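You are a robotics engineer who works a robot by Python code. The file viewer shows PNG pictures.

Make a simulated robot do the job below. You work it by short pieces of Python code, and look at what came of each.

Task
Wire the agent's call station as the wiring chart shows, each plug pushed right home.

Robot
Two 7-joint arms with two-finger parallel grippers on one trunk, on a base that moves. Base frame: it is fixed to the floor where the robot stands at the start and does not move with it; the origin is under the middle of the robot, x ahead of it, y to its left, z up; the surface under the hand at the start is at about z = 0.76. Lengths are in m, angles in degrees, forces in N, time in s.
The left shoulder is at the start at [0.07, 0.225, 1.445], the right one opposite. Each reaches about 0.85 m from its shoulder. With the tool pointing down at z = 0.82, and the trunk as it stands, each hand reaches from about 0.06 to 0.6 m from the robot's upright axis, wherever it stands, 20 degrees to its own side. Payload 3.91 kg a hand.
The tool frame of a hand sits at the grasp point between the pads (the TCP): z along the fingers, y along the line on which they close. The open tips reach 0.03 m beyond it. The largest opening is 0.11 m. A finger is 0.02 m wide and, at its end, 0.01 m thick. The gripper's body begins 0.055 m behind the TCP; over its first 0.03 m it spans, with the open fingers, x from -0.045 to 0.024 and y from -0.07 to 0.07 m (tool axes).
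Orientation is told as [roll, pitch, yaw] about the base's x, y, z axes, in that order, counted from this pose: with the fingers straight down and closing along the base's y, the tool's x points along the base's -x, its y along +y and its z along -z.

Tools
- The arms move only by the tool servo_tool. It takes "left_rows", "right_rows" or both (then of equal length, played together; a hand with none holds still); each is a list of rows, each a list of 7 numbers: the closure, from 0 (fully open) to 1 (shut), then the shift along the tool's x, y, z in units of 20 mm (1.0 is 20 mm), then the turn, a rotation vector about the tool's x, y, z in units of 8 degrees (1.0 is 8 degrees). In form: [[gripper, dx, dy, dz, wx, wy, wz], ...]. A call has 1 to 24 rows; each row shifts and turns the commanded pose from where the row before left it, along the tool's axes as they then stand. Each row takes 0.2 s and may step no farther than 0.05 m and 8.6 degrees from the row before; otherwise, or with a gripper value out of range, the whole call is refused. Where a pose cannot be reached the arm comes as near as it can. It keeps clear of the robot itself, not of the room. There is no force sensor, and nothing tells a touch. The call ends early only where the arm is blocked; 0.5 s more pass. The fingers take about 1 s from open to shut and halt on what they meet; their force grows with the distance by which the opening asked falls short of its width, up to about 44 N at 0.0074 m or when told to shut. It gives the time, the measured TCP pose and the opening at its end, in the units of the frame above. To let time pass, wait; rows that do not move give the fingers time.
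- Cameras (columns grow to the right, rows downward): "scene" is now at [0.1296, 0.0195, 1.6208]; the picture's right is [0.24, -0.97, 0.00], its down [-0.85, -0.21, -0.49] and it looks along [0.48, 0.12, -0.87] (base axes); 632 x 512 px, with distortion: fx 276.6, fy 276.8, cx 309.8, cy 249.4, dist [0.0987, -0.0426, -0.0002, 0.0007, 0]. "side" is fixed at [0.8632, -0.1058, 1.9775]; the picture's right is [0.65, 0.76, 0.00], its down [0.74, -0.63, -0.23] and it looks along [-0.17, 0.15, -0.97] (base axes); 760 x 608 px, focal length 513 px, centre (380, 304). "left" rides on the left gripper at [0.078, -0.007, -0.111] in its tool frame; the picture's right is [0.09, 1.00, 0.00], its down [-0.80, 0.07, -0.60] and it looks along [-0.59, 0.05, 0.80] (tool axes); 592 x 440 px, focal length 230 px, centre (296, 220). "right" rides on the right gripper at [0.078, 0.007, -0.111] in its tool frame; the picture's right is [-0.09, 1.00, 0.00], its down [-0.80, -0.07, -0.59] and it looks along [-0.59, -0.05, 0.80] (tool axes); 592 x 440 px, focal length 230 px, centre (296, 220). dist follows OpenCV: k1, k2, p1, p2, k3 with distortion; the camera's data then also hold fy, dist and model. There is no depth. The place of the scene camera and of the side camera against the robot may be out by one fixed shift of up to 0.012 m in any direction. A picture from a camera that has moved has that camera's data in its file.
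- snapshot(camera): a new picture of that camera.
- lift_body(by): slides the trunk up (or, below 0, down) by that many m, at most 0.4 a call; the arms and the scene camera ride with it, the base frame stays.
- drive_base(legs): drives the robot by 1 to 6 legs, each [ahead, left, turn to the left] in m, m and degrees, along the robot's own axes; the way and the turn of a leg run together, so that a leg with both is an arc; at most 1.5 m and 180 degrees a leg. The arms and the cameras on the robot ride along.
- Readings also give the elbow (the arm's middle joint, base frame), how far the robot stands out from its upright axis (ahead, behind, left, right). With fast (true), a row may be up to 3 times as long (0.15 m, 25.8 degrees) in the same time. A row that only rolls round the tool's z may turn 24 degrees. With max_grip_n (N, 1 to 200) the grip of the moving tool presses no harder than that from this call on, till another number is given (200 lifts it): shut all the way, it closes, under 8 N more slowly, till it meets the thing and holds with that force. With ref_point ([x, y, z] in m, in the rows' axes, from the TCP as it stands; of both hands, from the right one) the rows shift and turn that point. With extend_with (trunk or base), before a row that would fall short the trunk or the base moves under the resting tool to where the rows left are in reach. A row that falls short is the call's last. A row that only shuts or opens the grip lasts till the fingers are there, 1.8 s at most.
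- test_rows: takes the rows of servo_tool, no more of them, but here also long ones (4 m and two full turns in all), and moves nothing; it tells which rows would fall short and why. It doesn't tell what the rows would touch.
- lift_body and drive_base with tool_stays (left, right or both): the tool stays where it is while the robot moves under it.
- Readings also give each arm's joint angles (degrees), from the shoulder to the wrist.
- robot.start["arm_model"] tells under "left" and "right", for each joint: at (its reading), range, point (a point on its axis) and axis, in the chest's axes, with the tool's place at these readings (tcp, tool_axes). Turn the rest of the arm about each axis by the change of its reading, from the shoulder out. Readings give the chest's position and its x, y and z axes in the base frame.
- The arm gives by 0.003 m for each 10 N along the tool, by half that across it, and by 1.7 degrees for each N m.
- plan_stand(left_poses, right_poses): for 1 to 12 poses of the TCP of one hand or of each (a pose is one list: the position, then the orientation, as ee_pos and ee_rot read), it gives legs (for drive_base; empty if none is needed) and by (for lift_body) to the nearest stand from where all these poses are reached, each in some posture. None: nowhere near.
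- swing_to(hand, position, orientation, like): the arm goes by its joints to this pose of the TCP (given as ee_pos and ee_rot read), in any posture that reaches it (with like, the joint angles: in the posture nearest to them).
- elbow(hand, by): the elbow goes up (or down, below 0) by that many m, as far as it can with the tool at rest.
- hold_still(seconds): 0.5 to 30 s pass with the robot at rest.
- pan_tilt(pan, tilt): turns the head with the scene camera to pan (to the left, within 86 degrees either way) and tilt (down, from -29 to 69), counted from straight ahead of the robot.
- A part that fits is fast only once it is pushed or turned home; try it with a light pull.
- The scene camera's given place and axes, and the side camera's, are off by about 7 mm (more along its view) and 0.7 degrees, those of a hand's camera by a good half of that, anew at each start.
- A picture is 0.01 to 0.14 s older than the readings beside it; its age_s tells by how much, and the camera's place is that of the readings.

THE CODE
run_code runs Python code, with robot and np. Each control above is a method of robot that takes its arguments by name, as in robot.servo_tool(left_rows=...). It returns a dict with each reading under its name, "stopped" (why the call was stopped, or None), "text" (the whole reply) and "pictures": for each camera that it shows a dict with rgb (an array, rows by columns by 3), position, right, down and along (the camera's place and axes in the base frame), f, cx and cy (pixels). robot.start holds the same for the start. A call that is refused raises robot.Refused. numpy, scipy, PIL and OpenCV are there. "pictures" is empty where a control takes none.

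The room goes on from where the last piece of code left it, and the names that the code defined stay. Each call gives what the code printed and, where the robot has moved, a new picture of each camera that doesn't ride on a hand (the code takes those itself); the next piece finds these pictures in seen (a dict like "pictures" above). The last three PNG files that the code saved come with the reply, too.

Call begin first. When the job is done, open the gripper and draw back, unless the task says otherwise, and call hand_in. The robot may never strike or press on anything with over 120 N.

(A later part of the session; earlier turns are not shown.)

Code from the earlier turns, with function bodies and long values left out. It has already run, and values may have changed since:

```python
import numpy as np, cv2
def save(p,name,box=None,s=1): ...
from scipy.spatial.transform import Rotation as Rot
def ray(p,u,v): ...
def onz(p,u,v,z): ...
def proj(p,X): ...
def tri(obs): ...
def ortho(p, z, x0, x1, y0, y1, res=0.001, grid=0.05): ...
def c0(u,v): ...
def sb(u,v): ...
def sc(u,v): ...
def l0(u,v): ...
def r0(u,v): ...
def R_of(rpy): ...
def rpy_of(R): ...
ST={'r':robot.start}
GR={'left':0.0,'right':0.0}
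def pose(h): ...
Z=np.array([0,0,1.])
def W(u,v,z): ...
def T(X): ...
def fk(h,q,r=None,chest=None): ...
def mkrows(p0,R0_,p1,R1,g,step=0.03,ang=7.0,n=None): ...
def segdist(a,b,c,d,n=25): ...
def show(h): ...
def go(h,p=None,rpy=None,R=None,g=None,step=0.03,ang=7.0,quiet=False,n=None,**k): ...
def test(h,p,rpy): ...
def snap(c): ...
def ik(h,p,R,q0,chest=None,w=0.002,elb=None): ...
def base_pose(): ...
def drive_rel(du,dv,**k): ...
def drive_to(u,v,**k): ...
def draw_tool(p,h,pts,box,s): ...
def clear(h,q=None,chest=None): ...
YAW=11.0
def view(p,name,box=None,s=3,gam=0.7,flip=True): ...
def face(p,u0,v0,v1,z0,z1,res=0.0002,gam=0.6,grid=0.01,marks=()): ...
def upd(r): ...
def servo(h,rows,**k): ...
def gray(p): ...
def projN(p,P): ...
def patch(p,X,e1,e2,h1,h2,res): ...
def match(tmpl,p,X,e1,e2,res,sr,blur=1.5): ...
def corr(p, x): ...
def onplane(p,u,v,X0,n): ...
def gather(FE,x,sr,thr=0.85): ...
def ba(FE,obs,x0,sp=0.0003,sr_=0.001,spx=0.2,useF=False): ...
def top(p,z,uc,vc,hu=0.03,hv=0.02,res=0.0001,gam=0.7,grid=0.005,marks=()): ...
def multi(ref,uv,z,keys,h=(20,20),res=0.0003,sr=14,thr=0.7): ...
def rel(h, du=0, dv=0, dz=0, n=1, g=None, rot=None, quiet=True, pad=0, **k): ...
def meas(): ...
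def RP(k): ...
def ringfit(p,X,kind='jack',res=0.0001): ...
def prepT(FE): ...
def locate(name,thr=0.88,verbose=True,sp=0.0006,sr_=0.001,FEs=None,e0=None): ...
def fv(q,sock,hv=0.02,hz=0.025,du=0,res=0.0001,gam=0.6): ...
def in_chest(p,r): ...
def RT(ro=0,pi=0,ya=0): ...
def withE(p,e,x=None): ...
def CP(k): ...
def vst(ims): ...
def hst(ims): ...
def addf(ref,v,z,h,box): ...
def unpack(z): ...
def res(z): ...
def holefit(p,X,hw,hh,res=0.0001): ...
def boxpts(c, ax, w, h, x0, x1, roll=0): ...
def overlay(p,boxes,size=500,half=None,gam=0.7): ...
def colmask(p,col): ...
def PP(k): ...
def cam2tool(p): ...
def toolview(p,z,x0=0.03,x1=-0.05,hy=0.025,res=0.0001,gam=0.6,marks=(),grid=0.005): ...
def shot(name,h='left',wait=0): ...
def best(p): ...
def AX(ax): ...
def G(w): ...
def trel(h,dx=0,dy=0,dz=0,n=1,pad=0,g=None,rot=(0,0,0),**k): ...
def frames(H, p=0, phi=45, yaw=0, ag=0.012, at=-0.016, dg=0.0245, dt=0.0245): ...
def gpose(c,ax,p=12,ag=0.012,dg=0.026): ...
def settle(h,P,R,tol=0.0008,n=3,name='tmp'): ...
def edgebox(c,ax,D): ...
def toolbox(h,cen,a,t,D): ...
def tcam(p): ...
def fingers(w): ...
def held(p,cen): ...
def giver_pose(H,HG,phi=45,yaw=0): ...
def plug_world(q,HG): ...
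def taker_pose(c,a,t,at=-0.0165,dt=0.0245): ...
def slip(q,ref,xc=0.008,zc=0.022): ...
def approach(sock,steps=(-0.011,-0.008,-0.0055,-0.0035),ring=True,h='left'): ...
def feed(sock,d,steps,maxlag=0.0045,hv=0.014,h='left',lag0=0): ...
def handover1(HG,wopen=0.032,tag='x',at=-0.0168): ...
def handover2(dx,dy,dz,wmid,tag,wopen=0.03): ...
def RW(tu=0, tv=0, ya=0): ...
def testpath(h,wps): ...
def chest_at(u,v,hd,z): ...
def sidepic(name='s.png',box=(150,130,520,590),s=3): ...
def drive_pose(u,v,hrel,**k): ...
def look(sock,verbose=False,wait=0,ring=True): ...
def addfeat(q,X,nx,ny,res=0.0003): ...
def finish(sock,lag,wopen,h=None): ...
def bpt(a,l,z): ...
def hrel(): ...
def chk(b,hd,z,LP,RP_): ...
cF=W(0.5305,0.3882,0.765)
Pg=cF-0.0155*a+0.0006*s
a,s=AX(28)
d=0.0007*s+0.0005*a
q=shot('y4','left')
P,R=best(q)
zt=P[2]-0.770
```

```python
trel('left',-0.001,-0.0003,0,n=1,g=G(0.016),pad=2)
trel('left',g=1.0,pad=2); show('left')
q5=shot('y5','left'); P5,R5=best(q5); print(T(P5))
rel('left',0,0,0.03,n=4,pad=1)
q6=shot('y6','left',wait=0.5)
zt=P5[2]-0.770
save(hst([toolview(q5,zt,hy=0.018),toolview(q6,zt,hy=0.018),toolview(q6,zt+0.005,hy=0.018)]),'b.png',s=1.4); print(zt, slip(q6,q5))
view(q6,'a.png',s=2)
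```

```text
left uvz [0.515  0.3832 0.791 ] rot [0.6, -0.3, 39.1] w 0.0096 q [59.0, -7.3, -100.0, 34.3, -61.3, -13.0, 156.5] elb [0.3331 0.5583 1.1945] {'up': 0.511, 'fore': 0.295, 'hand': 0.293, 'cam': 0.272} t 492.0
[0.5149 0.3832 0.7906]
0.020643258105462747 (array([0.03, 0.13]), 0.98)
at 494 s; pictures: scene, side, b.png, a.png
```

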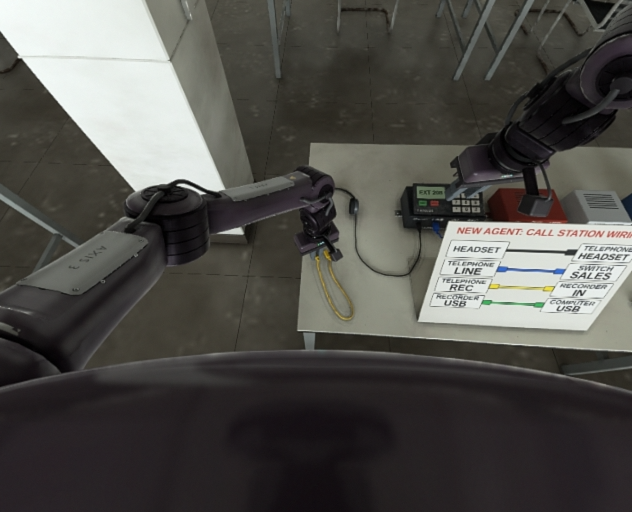

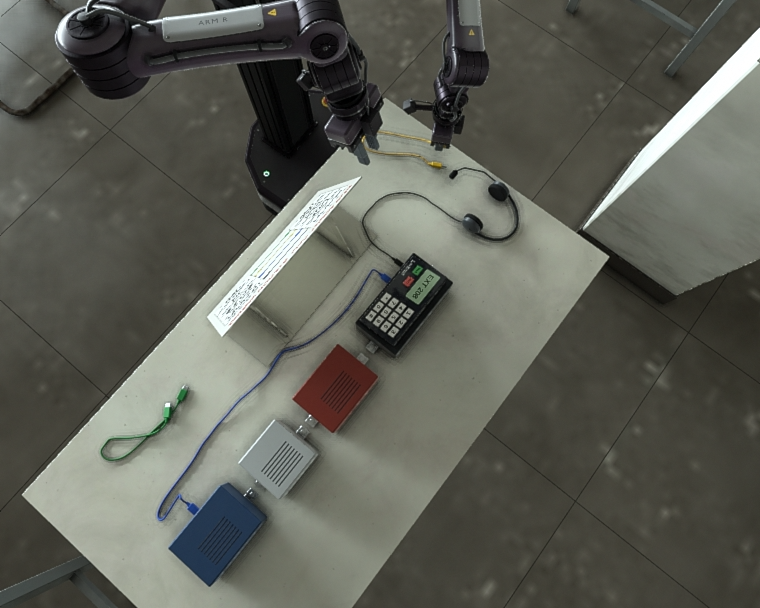

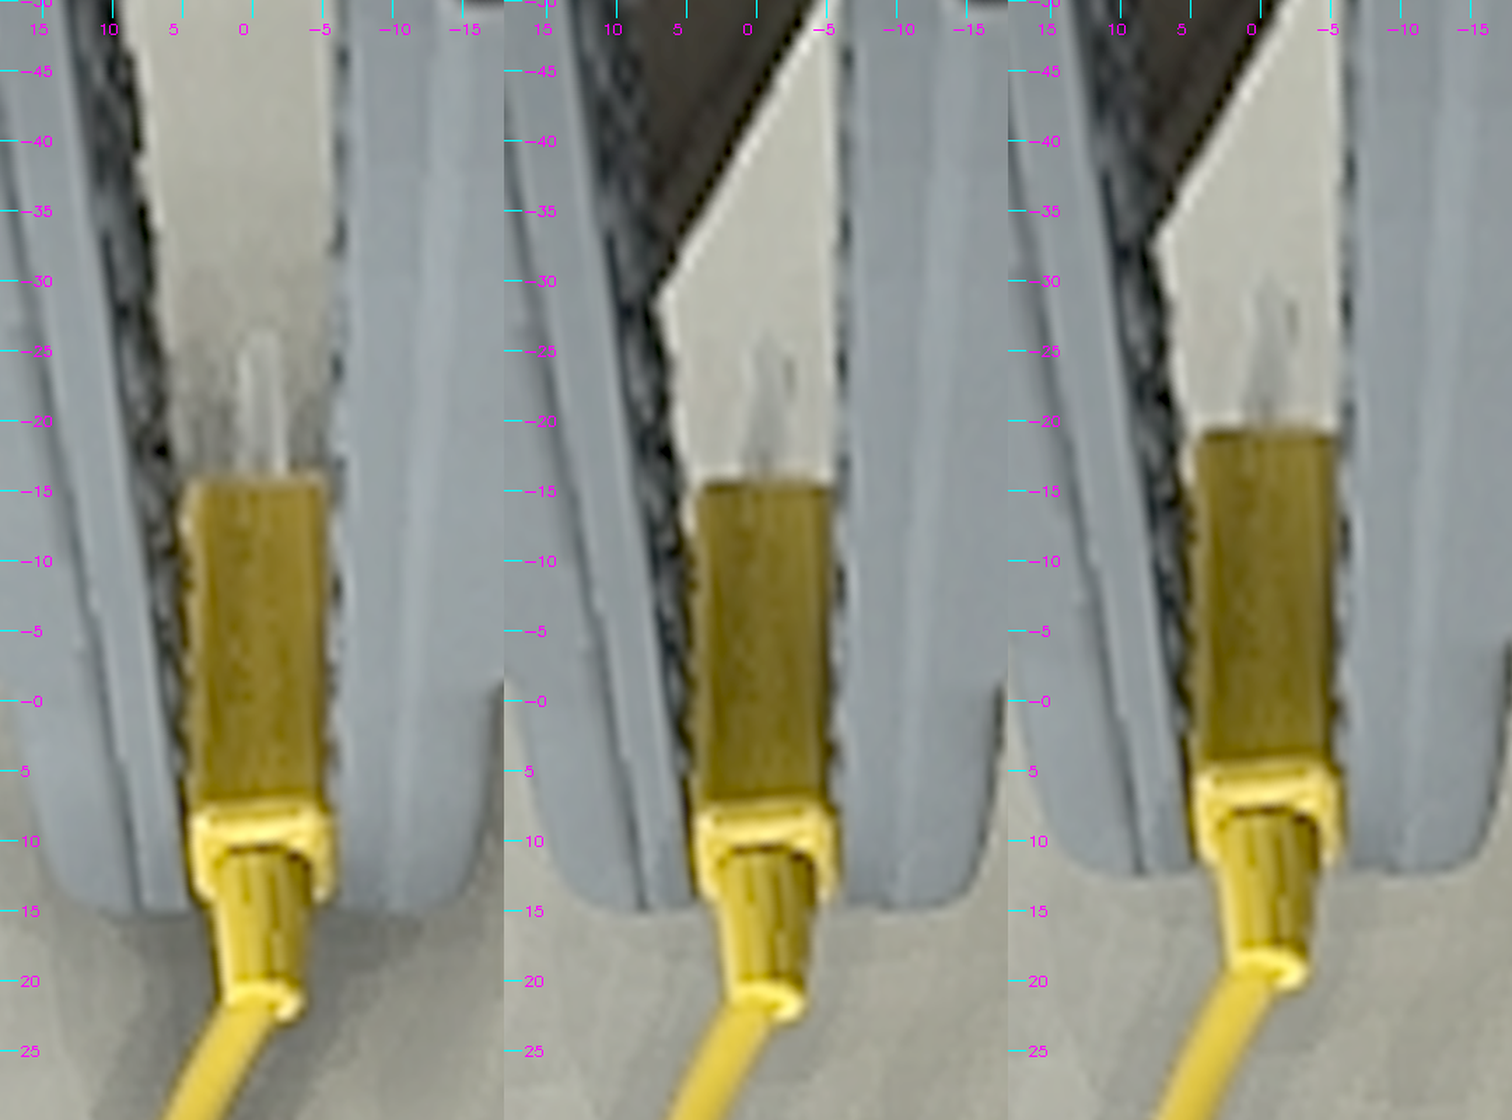

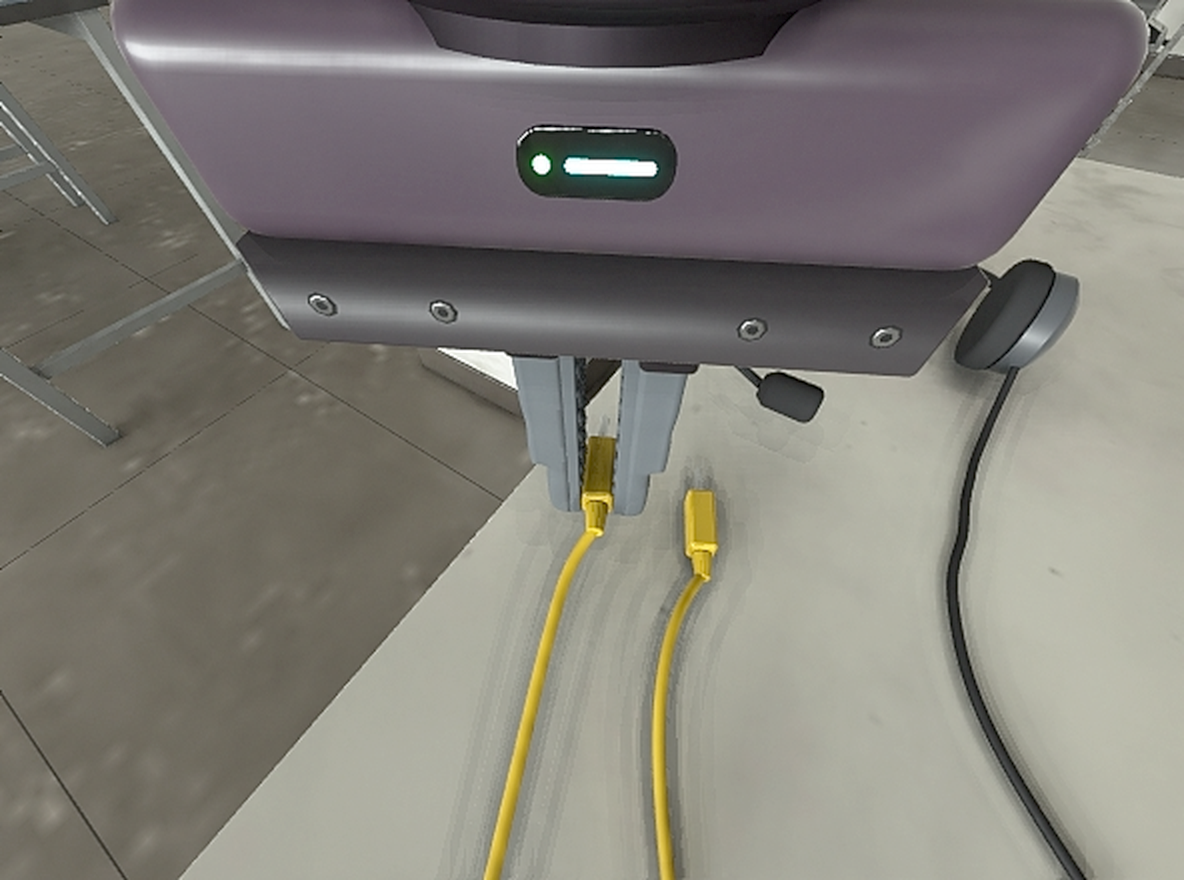

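```python
TIPS={'left':np.array([-0.0297,-0.0008,0.0256])}
go('left',W(0.48,0.46,0.825),R=RT(0,0,30),step=0.015)
go('left',W(0.425,0.53,0.825),R=RT(0,0,32),step=0.015)
go('right',W(0.52,0.25,1.08),R=RT(0,-5,20),step=0.035)
go('right',W(0.52,0.31,0.90),R=RT(0,0,25),step=0.03)
q=shot('y7','right',wait=0.5)
view(q,'a.png',s=2.5)
save(top(q,0.770,0.52,0.345,hu=0.05,hv=0.05),'b.png',s=1.0)
```

```text
left uvz [0.4808 0.4614 0.8238] rot [-0.3, 0.2, 41.0] w 0.0096 q [59.9, 17.0, -94.8, 68.1, -65.3, -21.2, 164.8] elb [0.325  0.6841 1.2029] {'up': 0.63, 'fore': 0.386, 'hand': 0.376, 'cam': 0.341} t 495.3
left uvz [0.4228 0.5297 0.8257] rot [-0.1, 0.1, 43.0] w 0.0096 q [57.6, 33.4, -95.9, 86.9, -63.2, -25.2, 168.1] elb [0.2942 0.7614 1.2066] {'up': 0.704, 'fore': 0.458, 'hand': 0.449, 'cam': 0.418} t 497.1
right uvz [0.5214 0.2504 1.0817] rot [-0.2, -5.4, 31.0] w 0.0259 q [106.4, 36.6, -112.0, 102.8, -71.8, 5.9, 138.1] elb [0.3506 0.0014 1.4129] {'up': 0.41, 'fore': 0.346, 'hand': 0.16, 'cam': 0.213} t 498.6
right uvz [0.5189 0.3095 0.8993] rot [0.1, 0.3, 36.0] w 0.0259 q [85.9, 16.8, -120.8, 79.0, -57.7, 1.9, 131.6] elb [0.3932 0.0956 1.3164] {'up': 0.307, 'fore': 0.235, 'hand': 0.209, 'cam': 0.18} t 500.9
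at 501 s; pictures: scene, side, a.png, b.png
```

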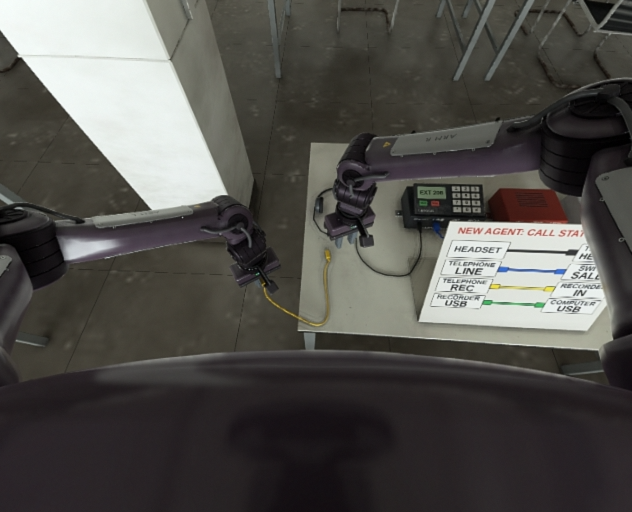

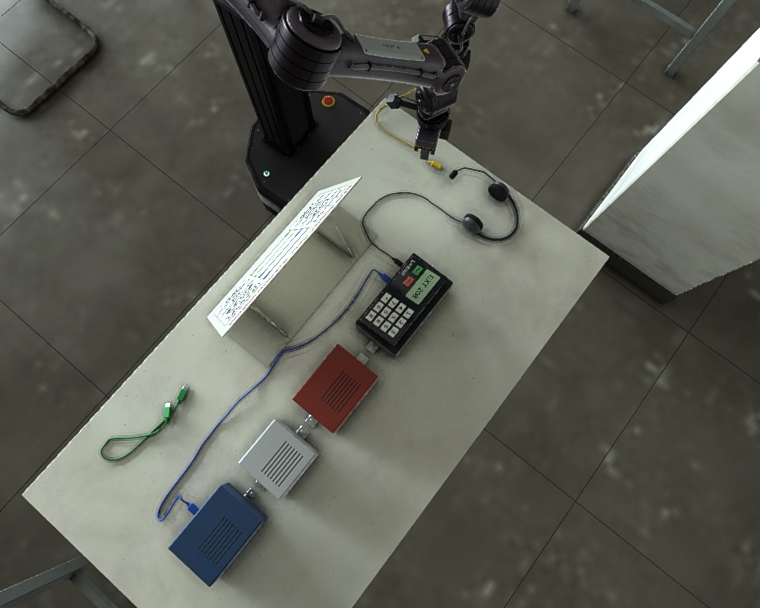

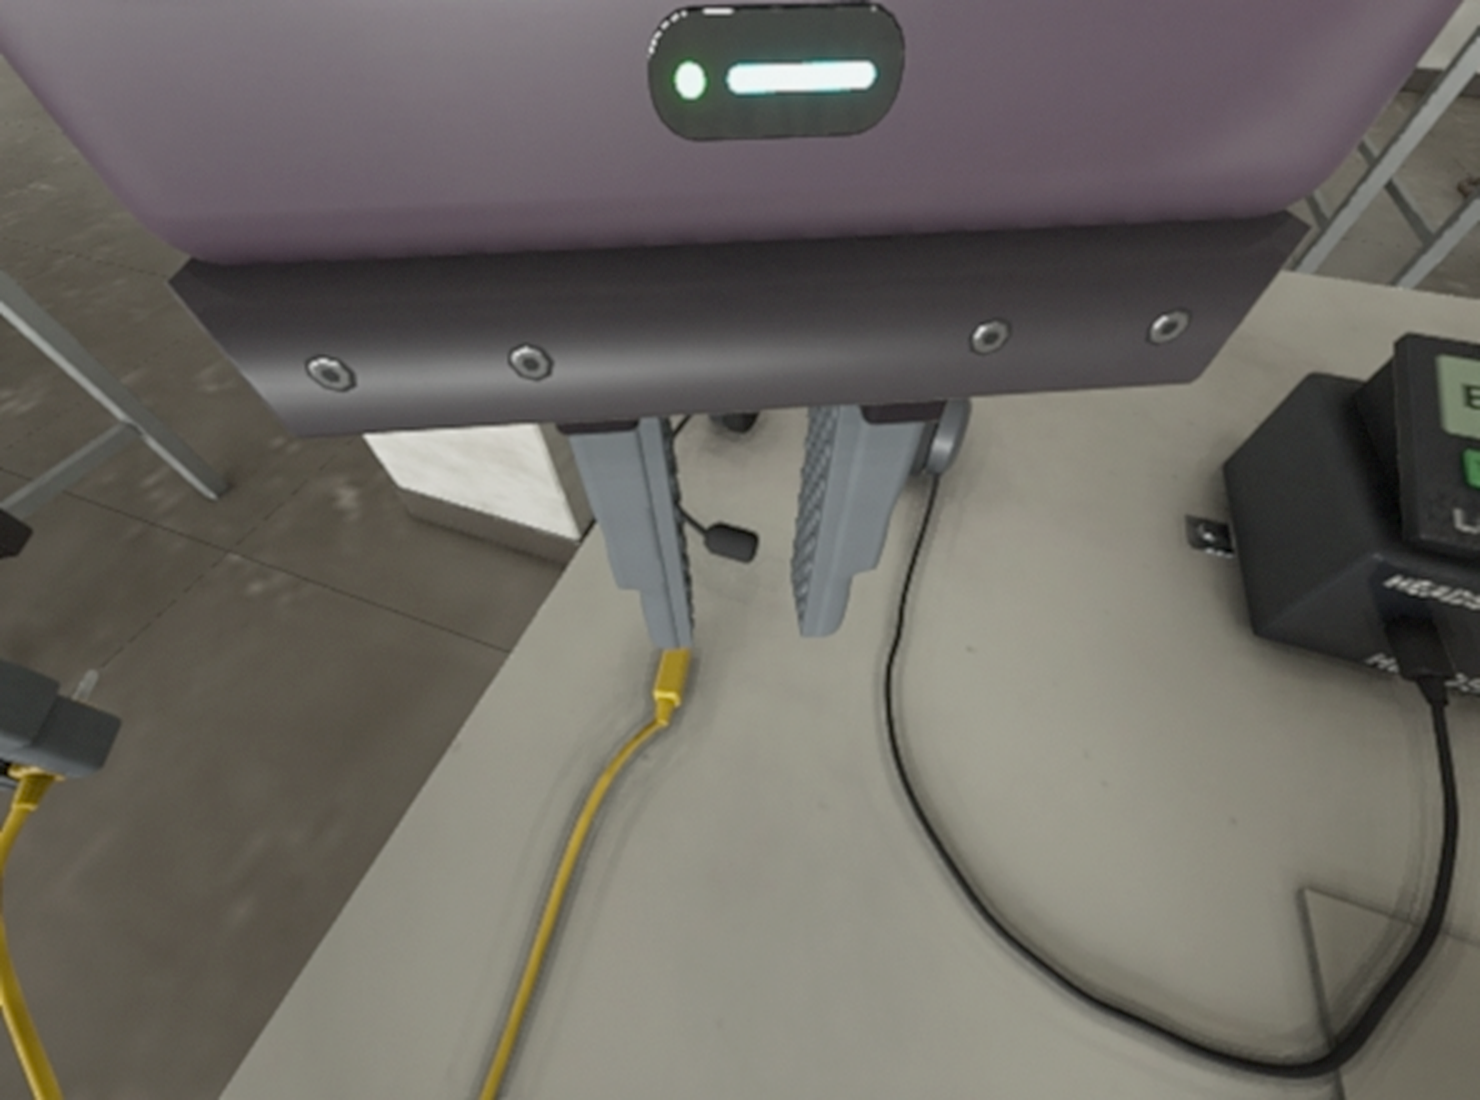

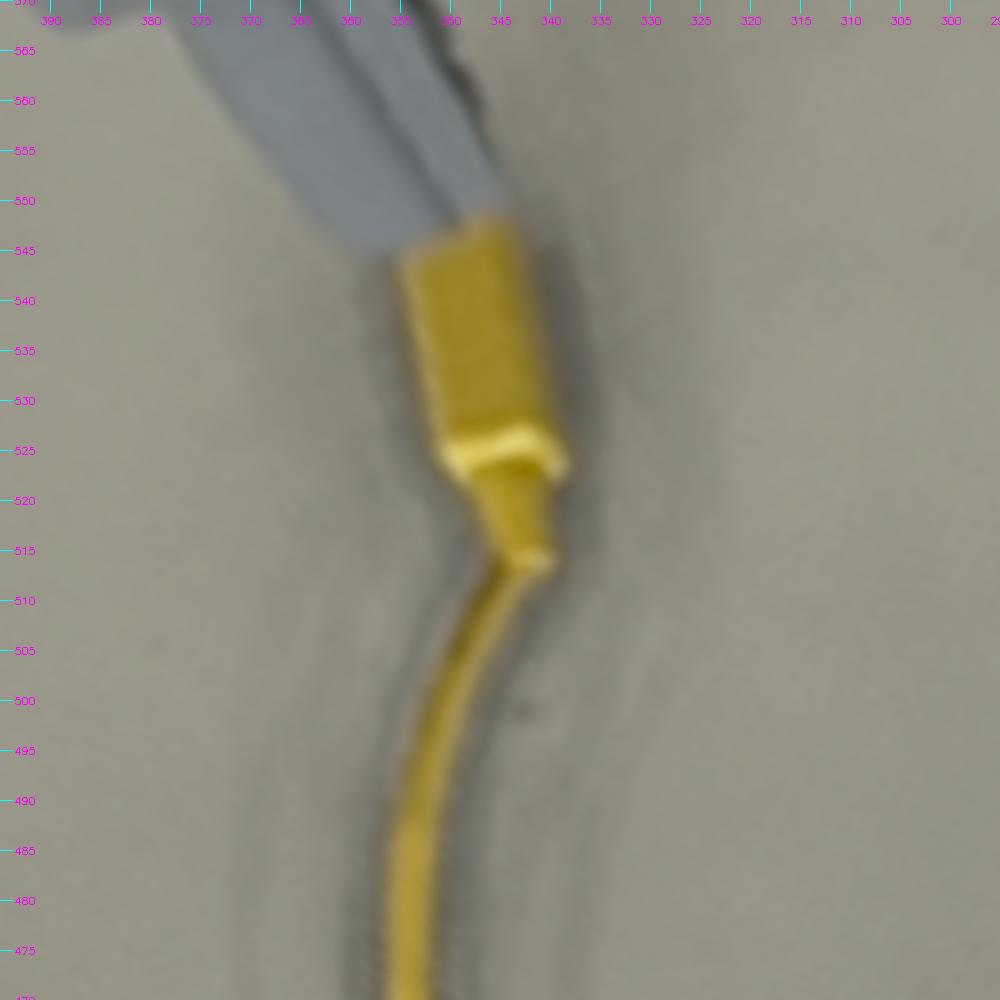

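```python
a,s=AX(11); cF=W(0.549,0.3505,0.765)
Pg=cF-0.016*a-0.0007*s; Pg[2]=0.812
go('right',Pg+0.03*Z,R=RT(0,0,11),step=0.015)
go('right',Pg,R=RT(0,0,11),step=0.01)
q=settle('right',Pg,RT(0,0,11),n=2,name='y8')
P,R=best(q); zt=P[2]-0.770
save(hst([toolview(q,zt,hy=0.022),toolview(q,zt+0.005,hy=0.022)]),'b.png',s=1.4); print(zt)
view(q,'a.png',s=2)
```

```text
right uvz [0.5338 0.3459 0.8427] rot [-0.1, 0.3, 22.0] w 0.0259 q [75.6, 6.6, -118.8, 60.5, -56.7, 1.5, 139.7] elb [0.3929 0.1507 1.2609] {'up': 0.264, 'fore': 0.221, 'hand': 0.248, 'cam': 0.243} t 503.0
right uvz [0.5338 0.3476 0.8115] rot [0.2, -0.4, 21.9] w 0.0259 q [71.4, 4.3, -119.8, 54.2, -53.7, 1.5, 137.2] elb [0.3819 0.162  1.2448] {'up': 0.251, 'fore': 0.207, 'hand': 0.247, 'cam': 0.253} t 504.4
  settle err mm [ 0.4 -0.6  0.7] deg [-0.41  0.28  0.09]
0.041319849839538625
at 504 s; pictures: scene, side, b.png, a.png
```

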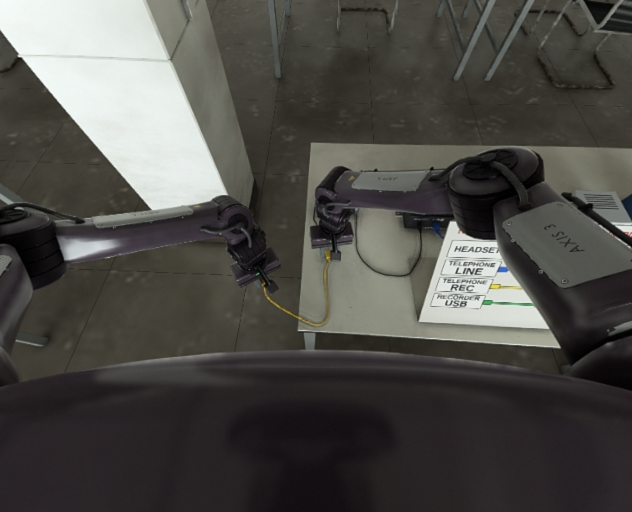

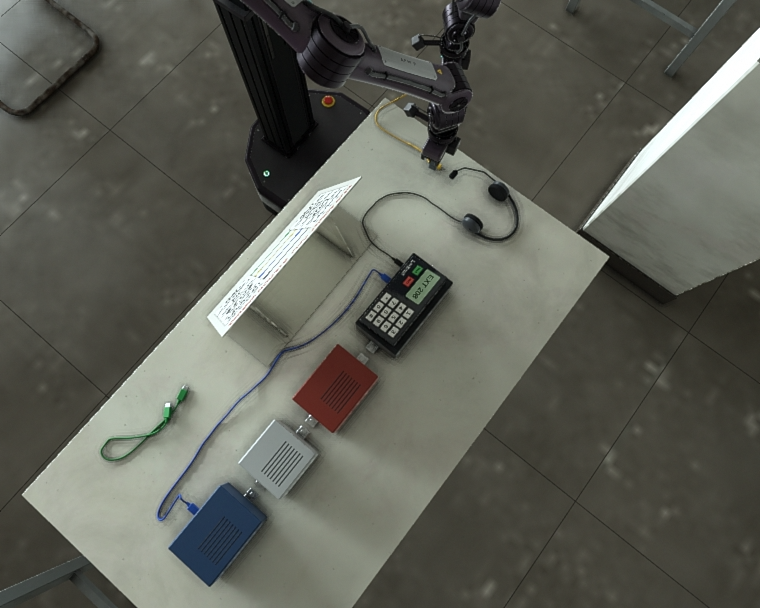

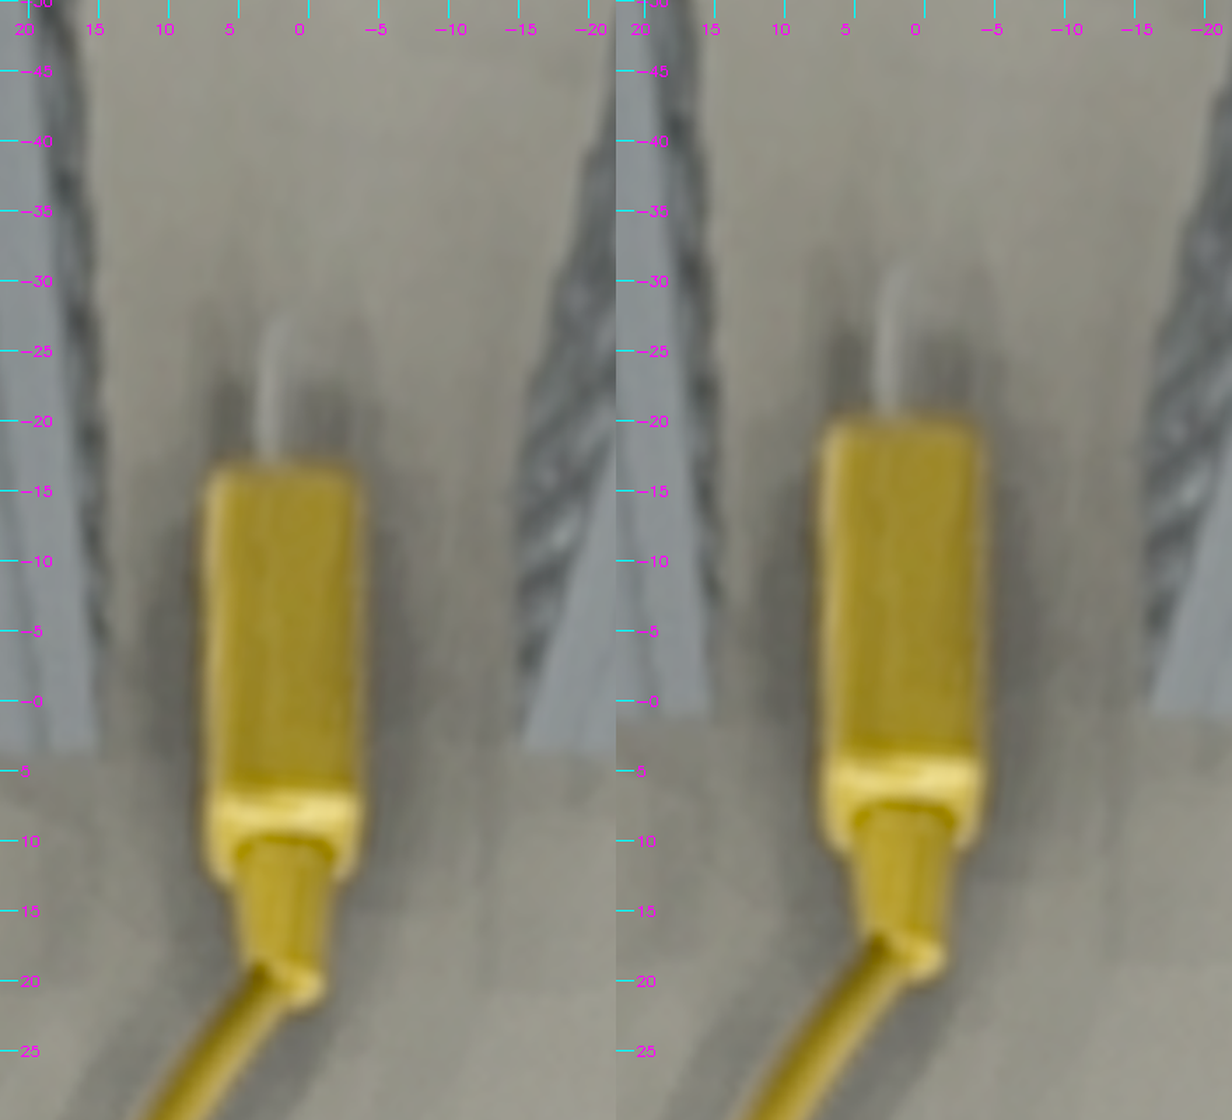

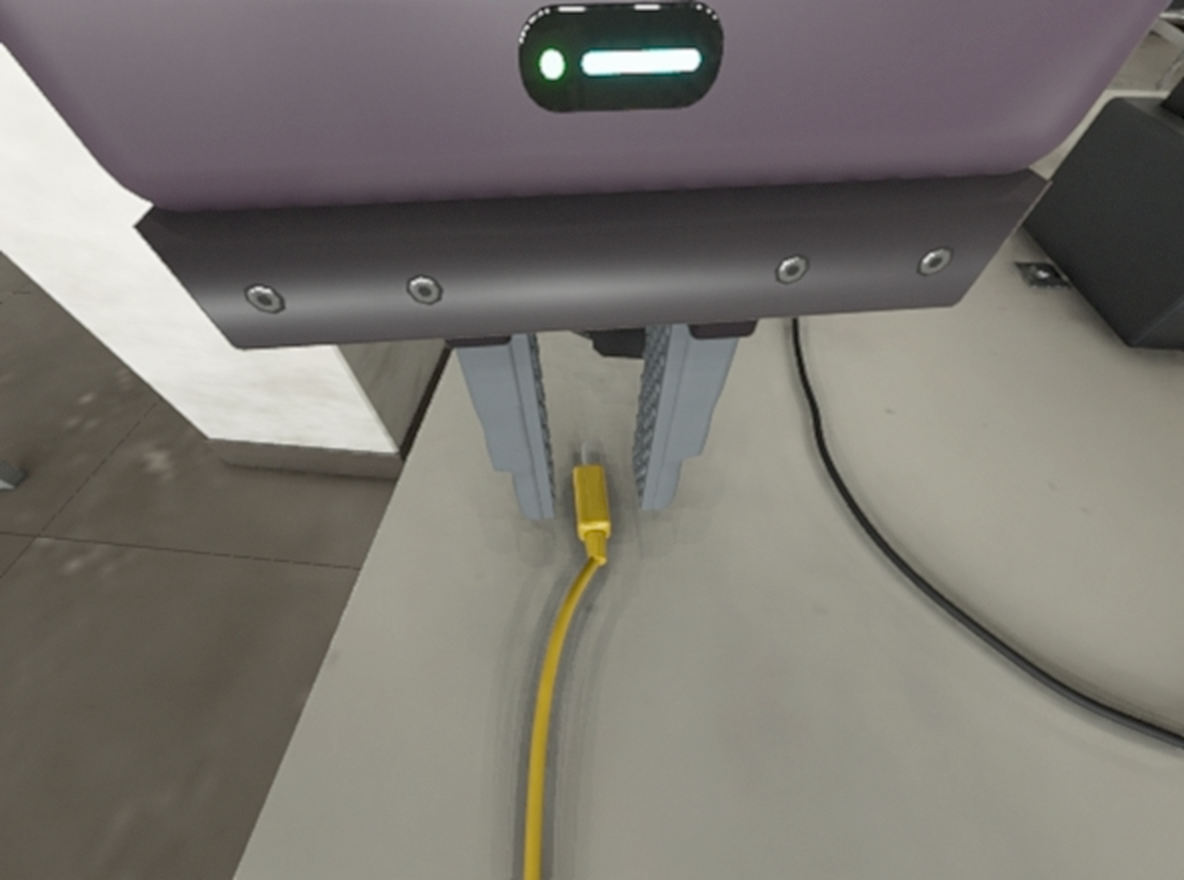

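```python
P,R=best(q); a,s=AX(11); d=T(0.0009*s+0.0005*a)
rel('right',d[0],d[1],0.7917-P[2],n=5,pad=1,rot=(-0.3,0.2,0),quiet=False)
q=shot('y9','right'); P,R=best(q); print(T(P),rpy_of(Rot.from_euler('z',-YAW,degrees=True).as_matrix()@R))
zt=P[2]-0.770
save(hst([toolview(q,zt,hy=0.022),toolview(q,zt+0.005,hy=0.022)]),'b.png',s=1.4); print(zt)
```

```text
right uvz [0.5341 0.3478 0.79  ] rot [-0.2, -0.2, 21.9] w 0.0259 q [68.4, 1.1, -120.9, 47.3, -52.7, 2.8, 135.1] elb [0.375  0.1775 1.2291] {'up': 0.246, 'fore': 0.205, 'hand': 0.251, 'cam': 0.262} t 505.9
[0.5342 0.3485 0.79  ] [-0.1413 -0.1255 10.8201]
0.019989458268235283
at 506 s; pictures: scene, side, b.png
```

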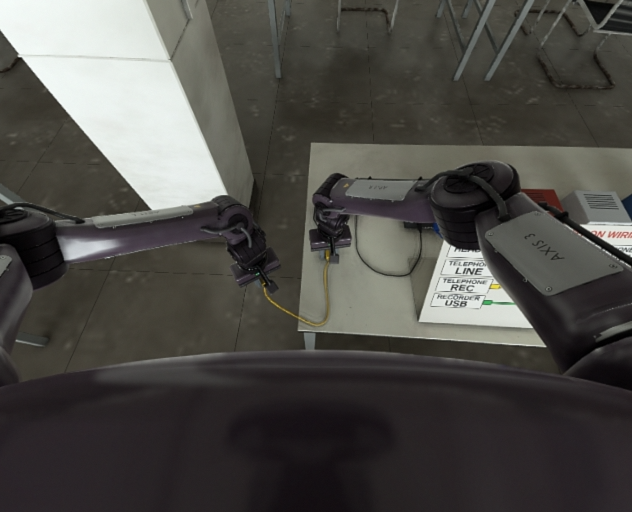

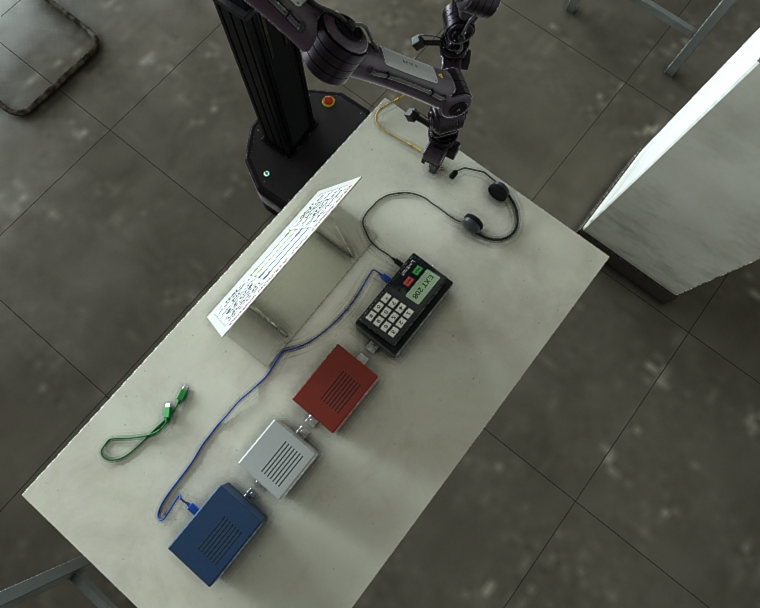

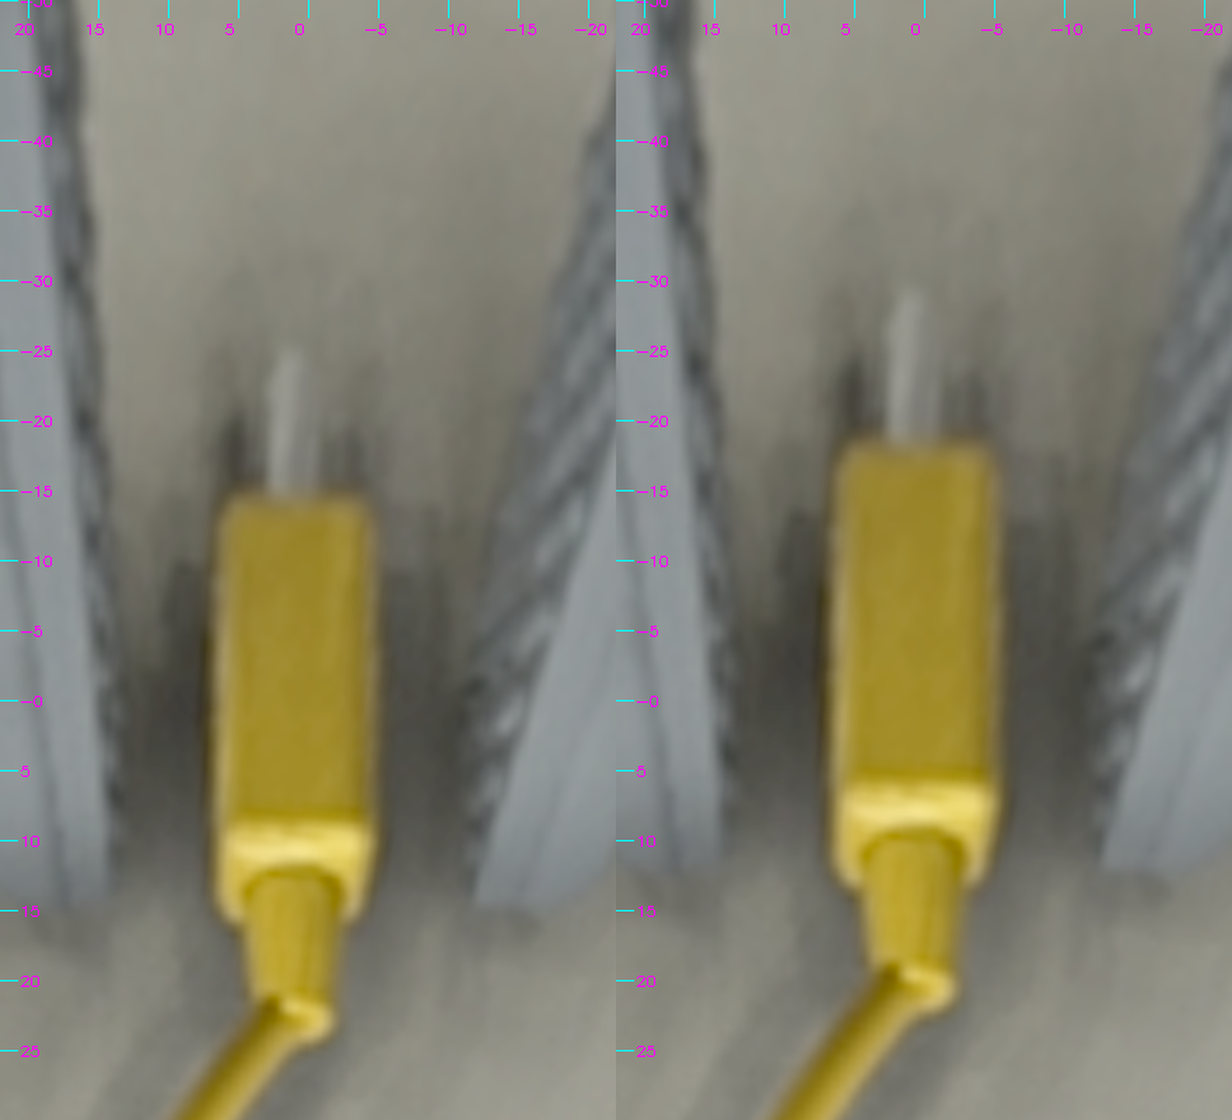

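```python
trel('right',0.001,0,-0.0006,n=1,g=G(0.016),pad=2)
trel('right',g=1.0,pad=2); show('right')
q5=shot('y10','right'); P5,R5=best(q5); print(T(P5),rpy_of(Rot.from_euler('z',-YAW,degrees=True).as_matrix()@R5))
rel('right',-0.008,0,0.035,n=4,pad=1)
q6=shot('y11','right',wait=0.5)
zt=P5[2]-0.770
save(hst([toolview(q5,zt,hy=0.018),toolview(q6,zt,hy=0.018),toolview(q6,zt+0.005,hy=0.018)]),'b.png',s=1.4); print(zt, slip(q6,q5))
```

```text
right uvz [0.5321 0.3477 0.7917] rot [-0.2, -0.1, 21.9] w 0.0095 q [69.4, 1.0, -122.8, 48.6, -51.9, 3.9, 137.0] elb [0.3754 0.1799 1.2342] {'up': 0.247, 'fore': 0.206, 'hand': 0.252, 'cam': 0.263} t 507.6
[0.5323 0.3479 0.7916] [-0.2719  0.0183 10.8171]
0.02159939773182573 (array([ 0.1 , -0.05]), 0.96)
at 510 s; pictures: scene, side, b.png
```

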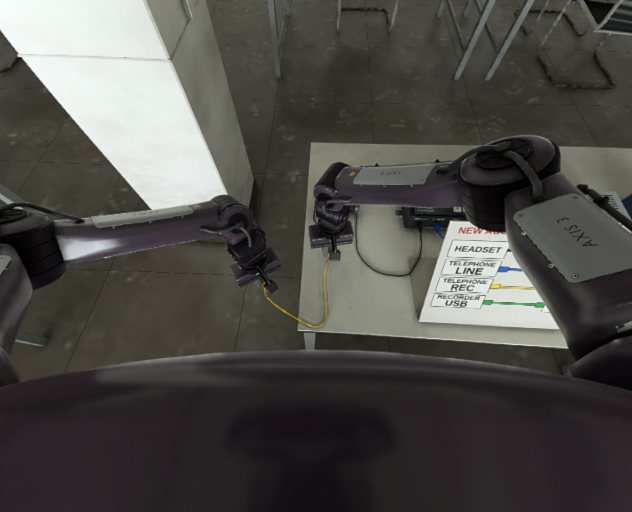

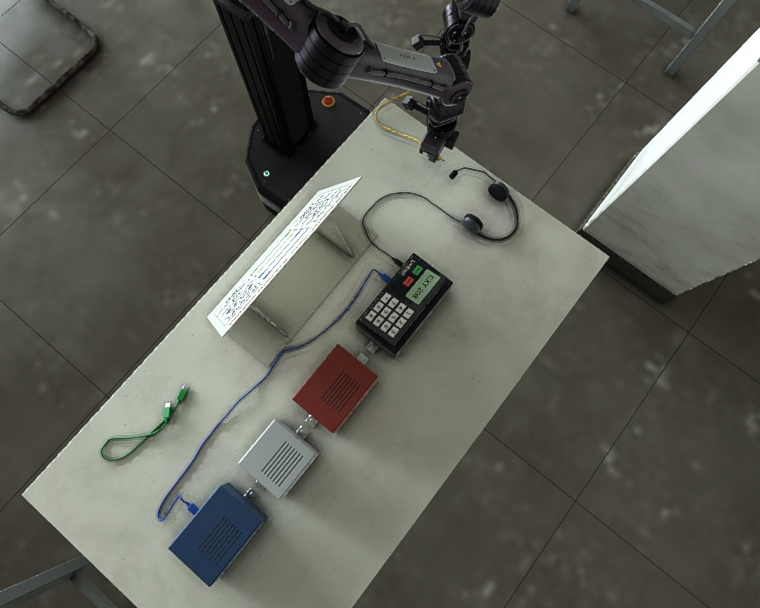

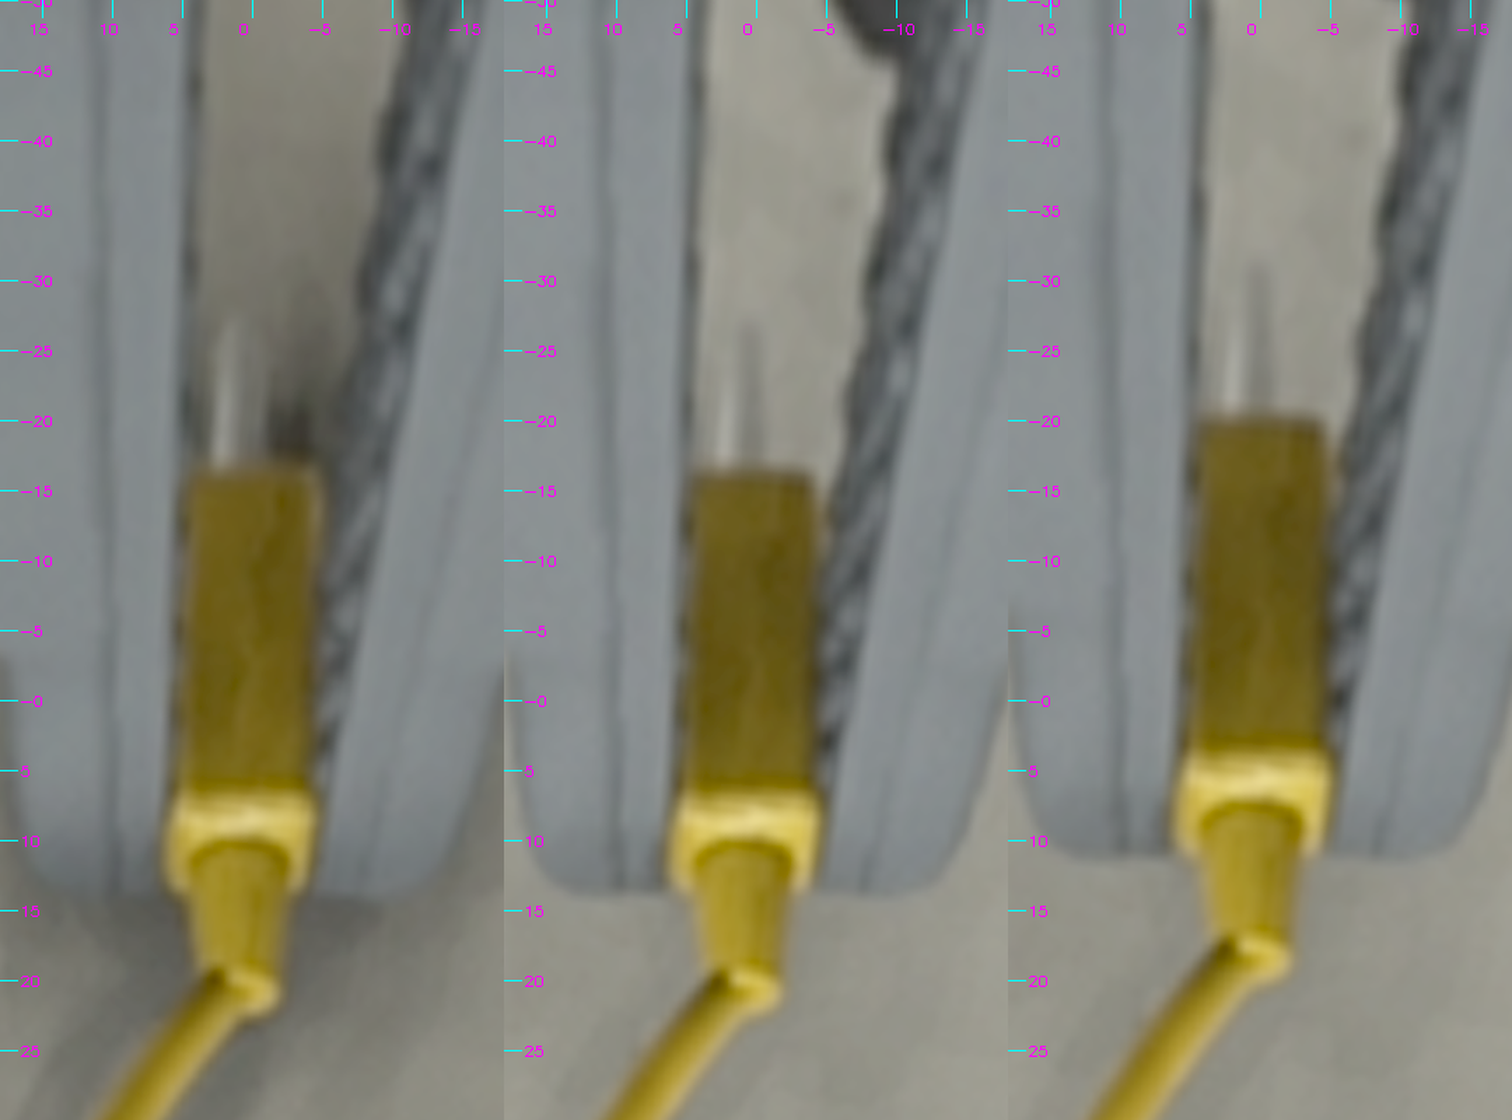

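```python
TIPS['right']=np.array([-0.0306,0.0007,0.0266])
def go2(pl,Rl,pr,Rr,step=0.03,ang=7.0,quiet=False):
    L0=pose('left'); R0=pose('right')
    n=max(len(mkrows(*L0,pl,Rl,GR['left'],step,ang)),len(mkrows(*R0,pr,Rr,GR['right'],step,ang)))
    a=mkrows(*L0,pl,Rl,GR['left'],n=n); b=mkrows(*R0,pr,Rr,GR['right'],n=n)
    for i in range(0,n,24):
        r=upd(robot.servo_tool(left_rows=a[i:i+24],right_rows=b[i:i+24]))
        if r.get('stopped') or r.get('short'): raise RuntimeError('move fell short: '+str(r.get('stopped')))
    if not quiet: show('left'); show('right')
print(GR)
go2(W(0.47,0.55,0.97),RT(0,0,15),W(0.52,0.31,0.97),RT(0,0,8),step=0.02)
upd(robot.lift_body(by=1.435-ST['r']['chest position'][2]))
hr=hrel()
go2(bpt(0.58,0.13,1.21),RT(0,-15,hr-5),bpt(0.58,-0.13,1.21),RT(0,-15,hr+5),step=0.025)
```

```text
{'left': 1.0, 'right': 1.0}
left uvz [0.4732 0.5474 0.9701] rot [0.0, -0.1, 26.0] w 0.0096 q [81.4, 37.2, -99.3, 97.8, -76.3, -9.0, 162.3] elb [0.3164 0.7787 1.3048] {'up': 0.722, 'fore': 0.499, 'hand': 0.448, 'cam': 0.443} t 512.7
right uvz [0.5197 0.3095 0.9692] rot [0.1, 0.0, 19.0] w 0.0095 q [90.8, 21.7, -112.6, 86.5, -67.6, 1.9, 149.8] elb [0.3926 0.0748 1.3423] {'up': 0.332, 'fore': 0.278, 'hand': 0.21, 'cam': 0.217} t 512.7
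left uvz [0.5942 0.5361 1.2114] rot [0.2, -15.0, 8.9] w 0.0096 q [105.0, 30.5, -105.6, 88.9, -73.4, 0.8, 143.7] elb [0.3343 0.7517 1.5055] {'up': 0.767, 'fore': 0.62, 'hand': 0.482, 'cam': 0.519} t 517.1
right uvz [0.6065 0.2734 1.2108] rot [-0.2, -15.2, 18.8] w 0.0095 q [106.5, 30.0, -107.7, 89.6, -71.8, 1.5, 144.7] elb [0.3647 0.0337 1.5074] {'up': 0.495, 'fore': 0.461, 'hand': 0.275, 'cam': 0.317} t 517.1
at 517 s; pictures: scene, side
```

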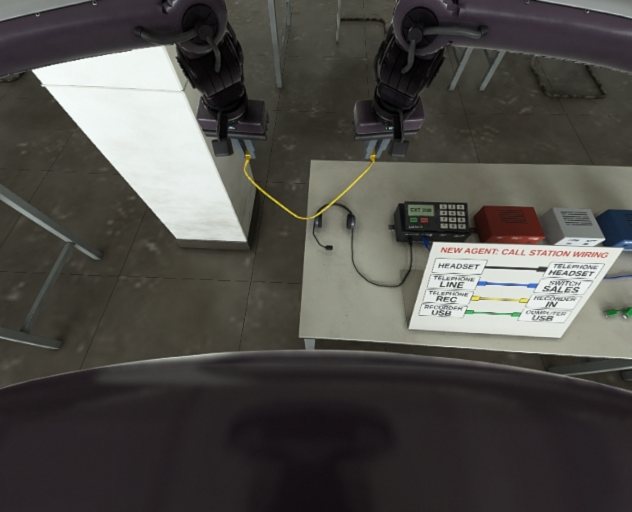

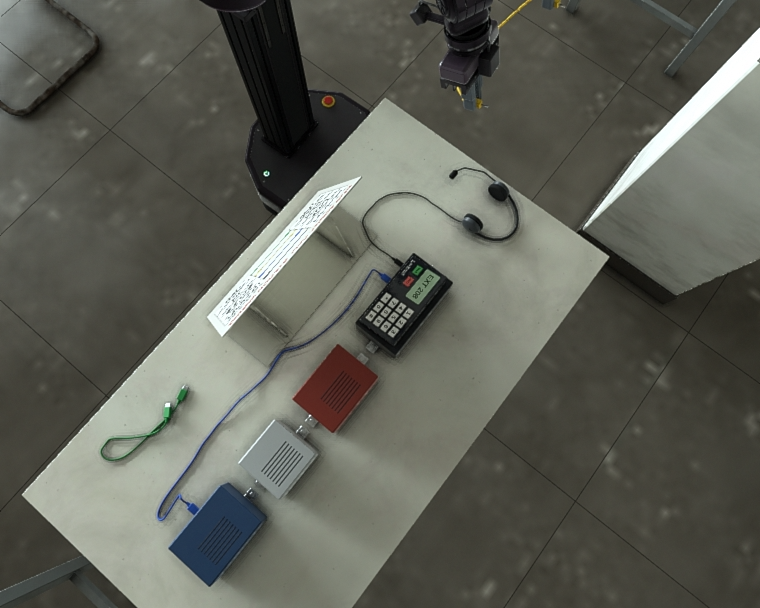

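```python
drive_pose(0.04,0.05,0)
drive_pose(0.22,-0.17,0)
show('left');show('right')
```

```text
base uv [0.038  0.0496] -0.1
base uv [ 0.2225 -0.1724] -0.1
left uvz [ 0.8035 -0.0408  1.2097] rot [0.1, -14.8, 5.9] w 0.0096 q [105.0, 30.5, -105.6, 88.9, -73.4, 0.8, 143.7] elb [0.5497 0.1879 1.5005] {'up': 0.446, 'fore': 0.477, 'hand': 0.356, 'cam': 0.334} t 522.2
right uvz [ 0.8017 -0.304   1.2108] rot [0.0, -15.0, 16.1] w 0.0095 q [106.5, 30.1, -107.6, 89.6, -71.8, 1.7, 144.6] elb [ 0.5491 -0.5296  1.508 ] {'up': 0.459, 'fore': 0.488, 'hand': 0.355, 'cam': 0.333} t 522.2
at 522 s; pictures: scene, side
```

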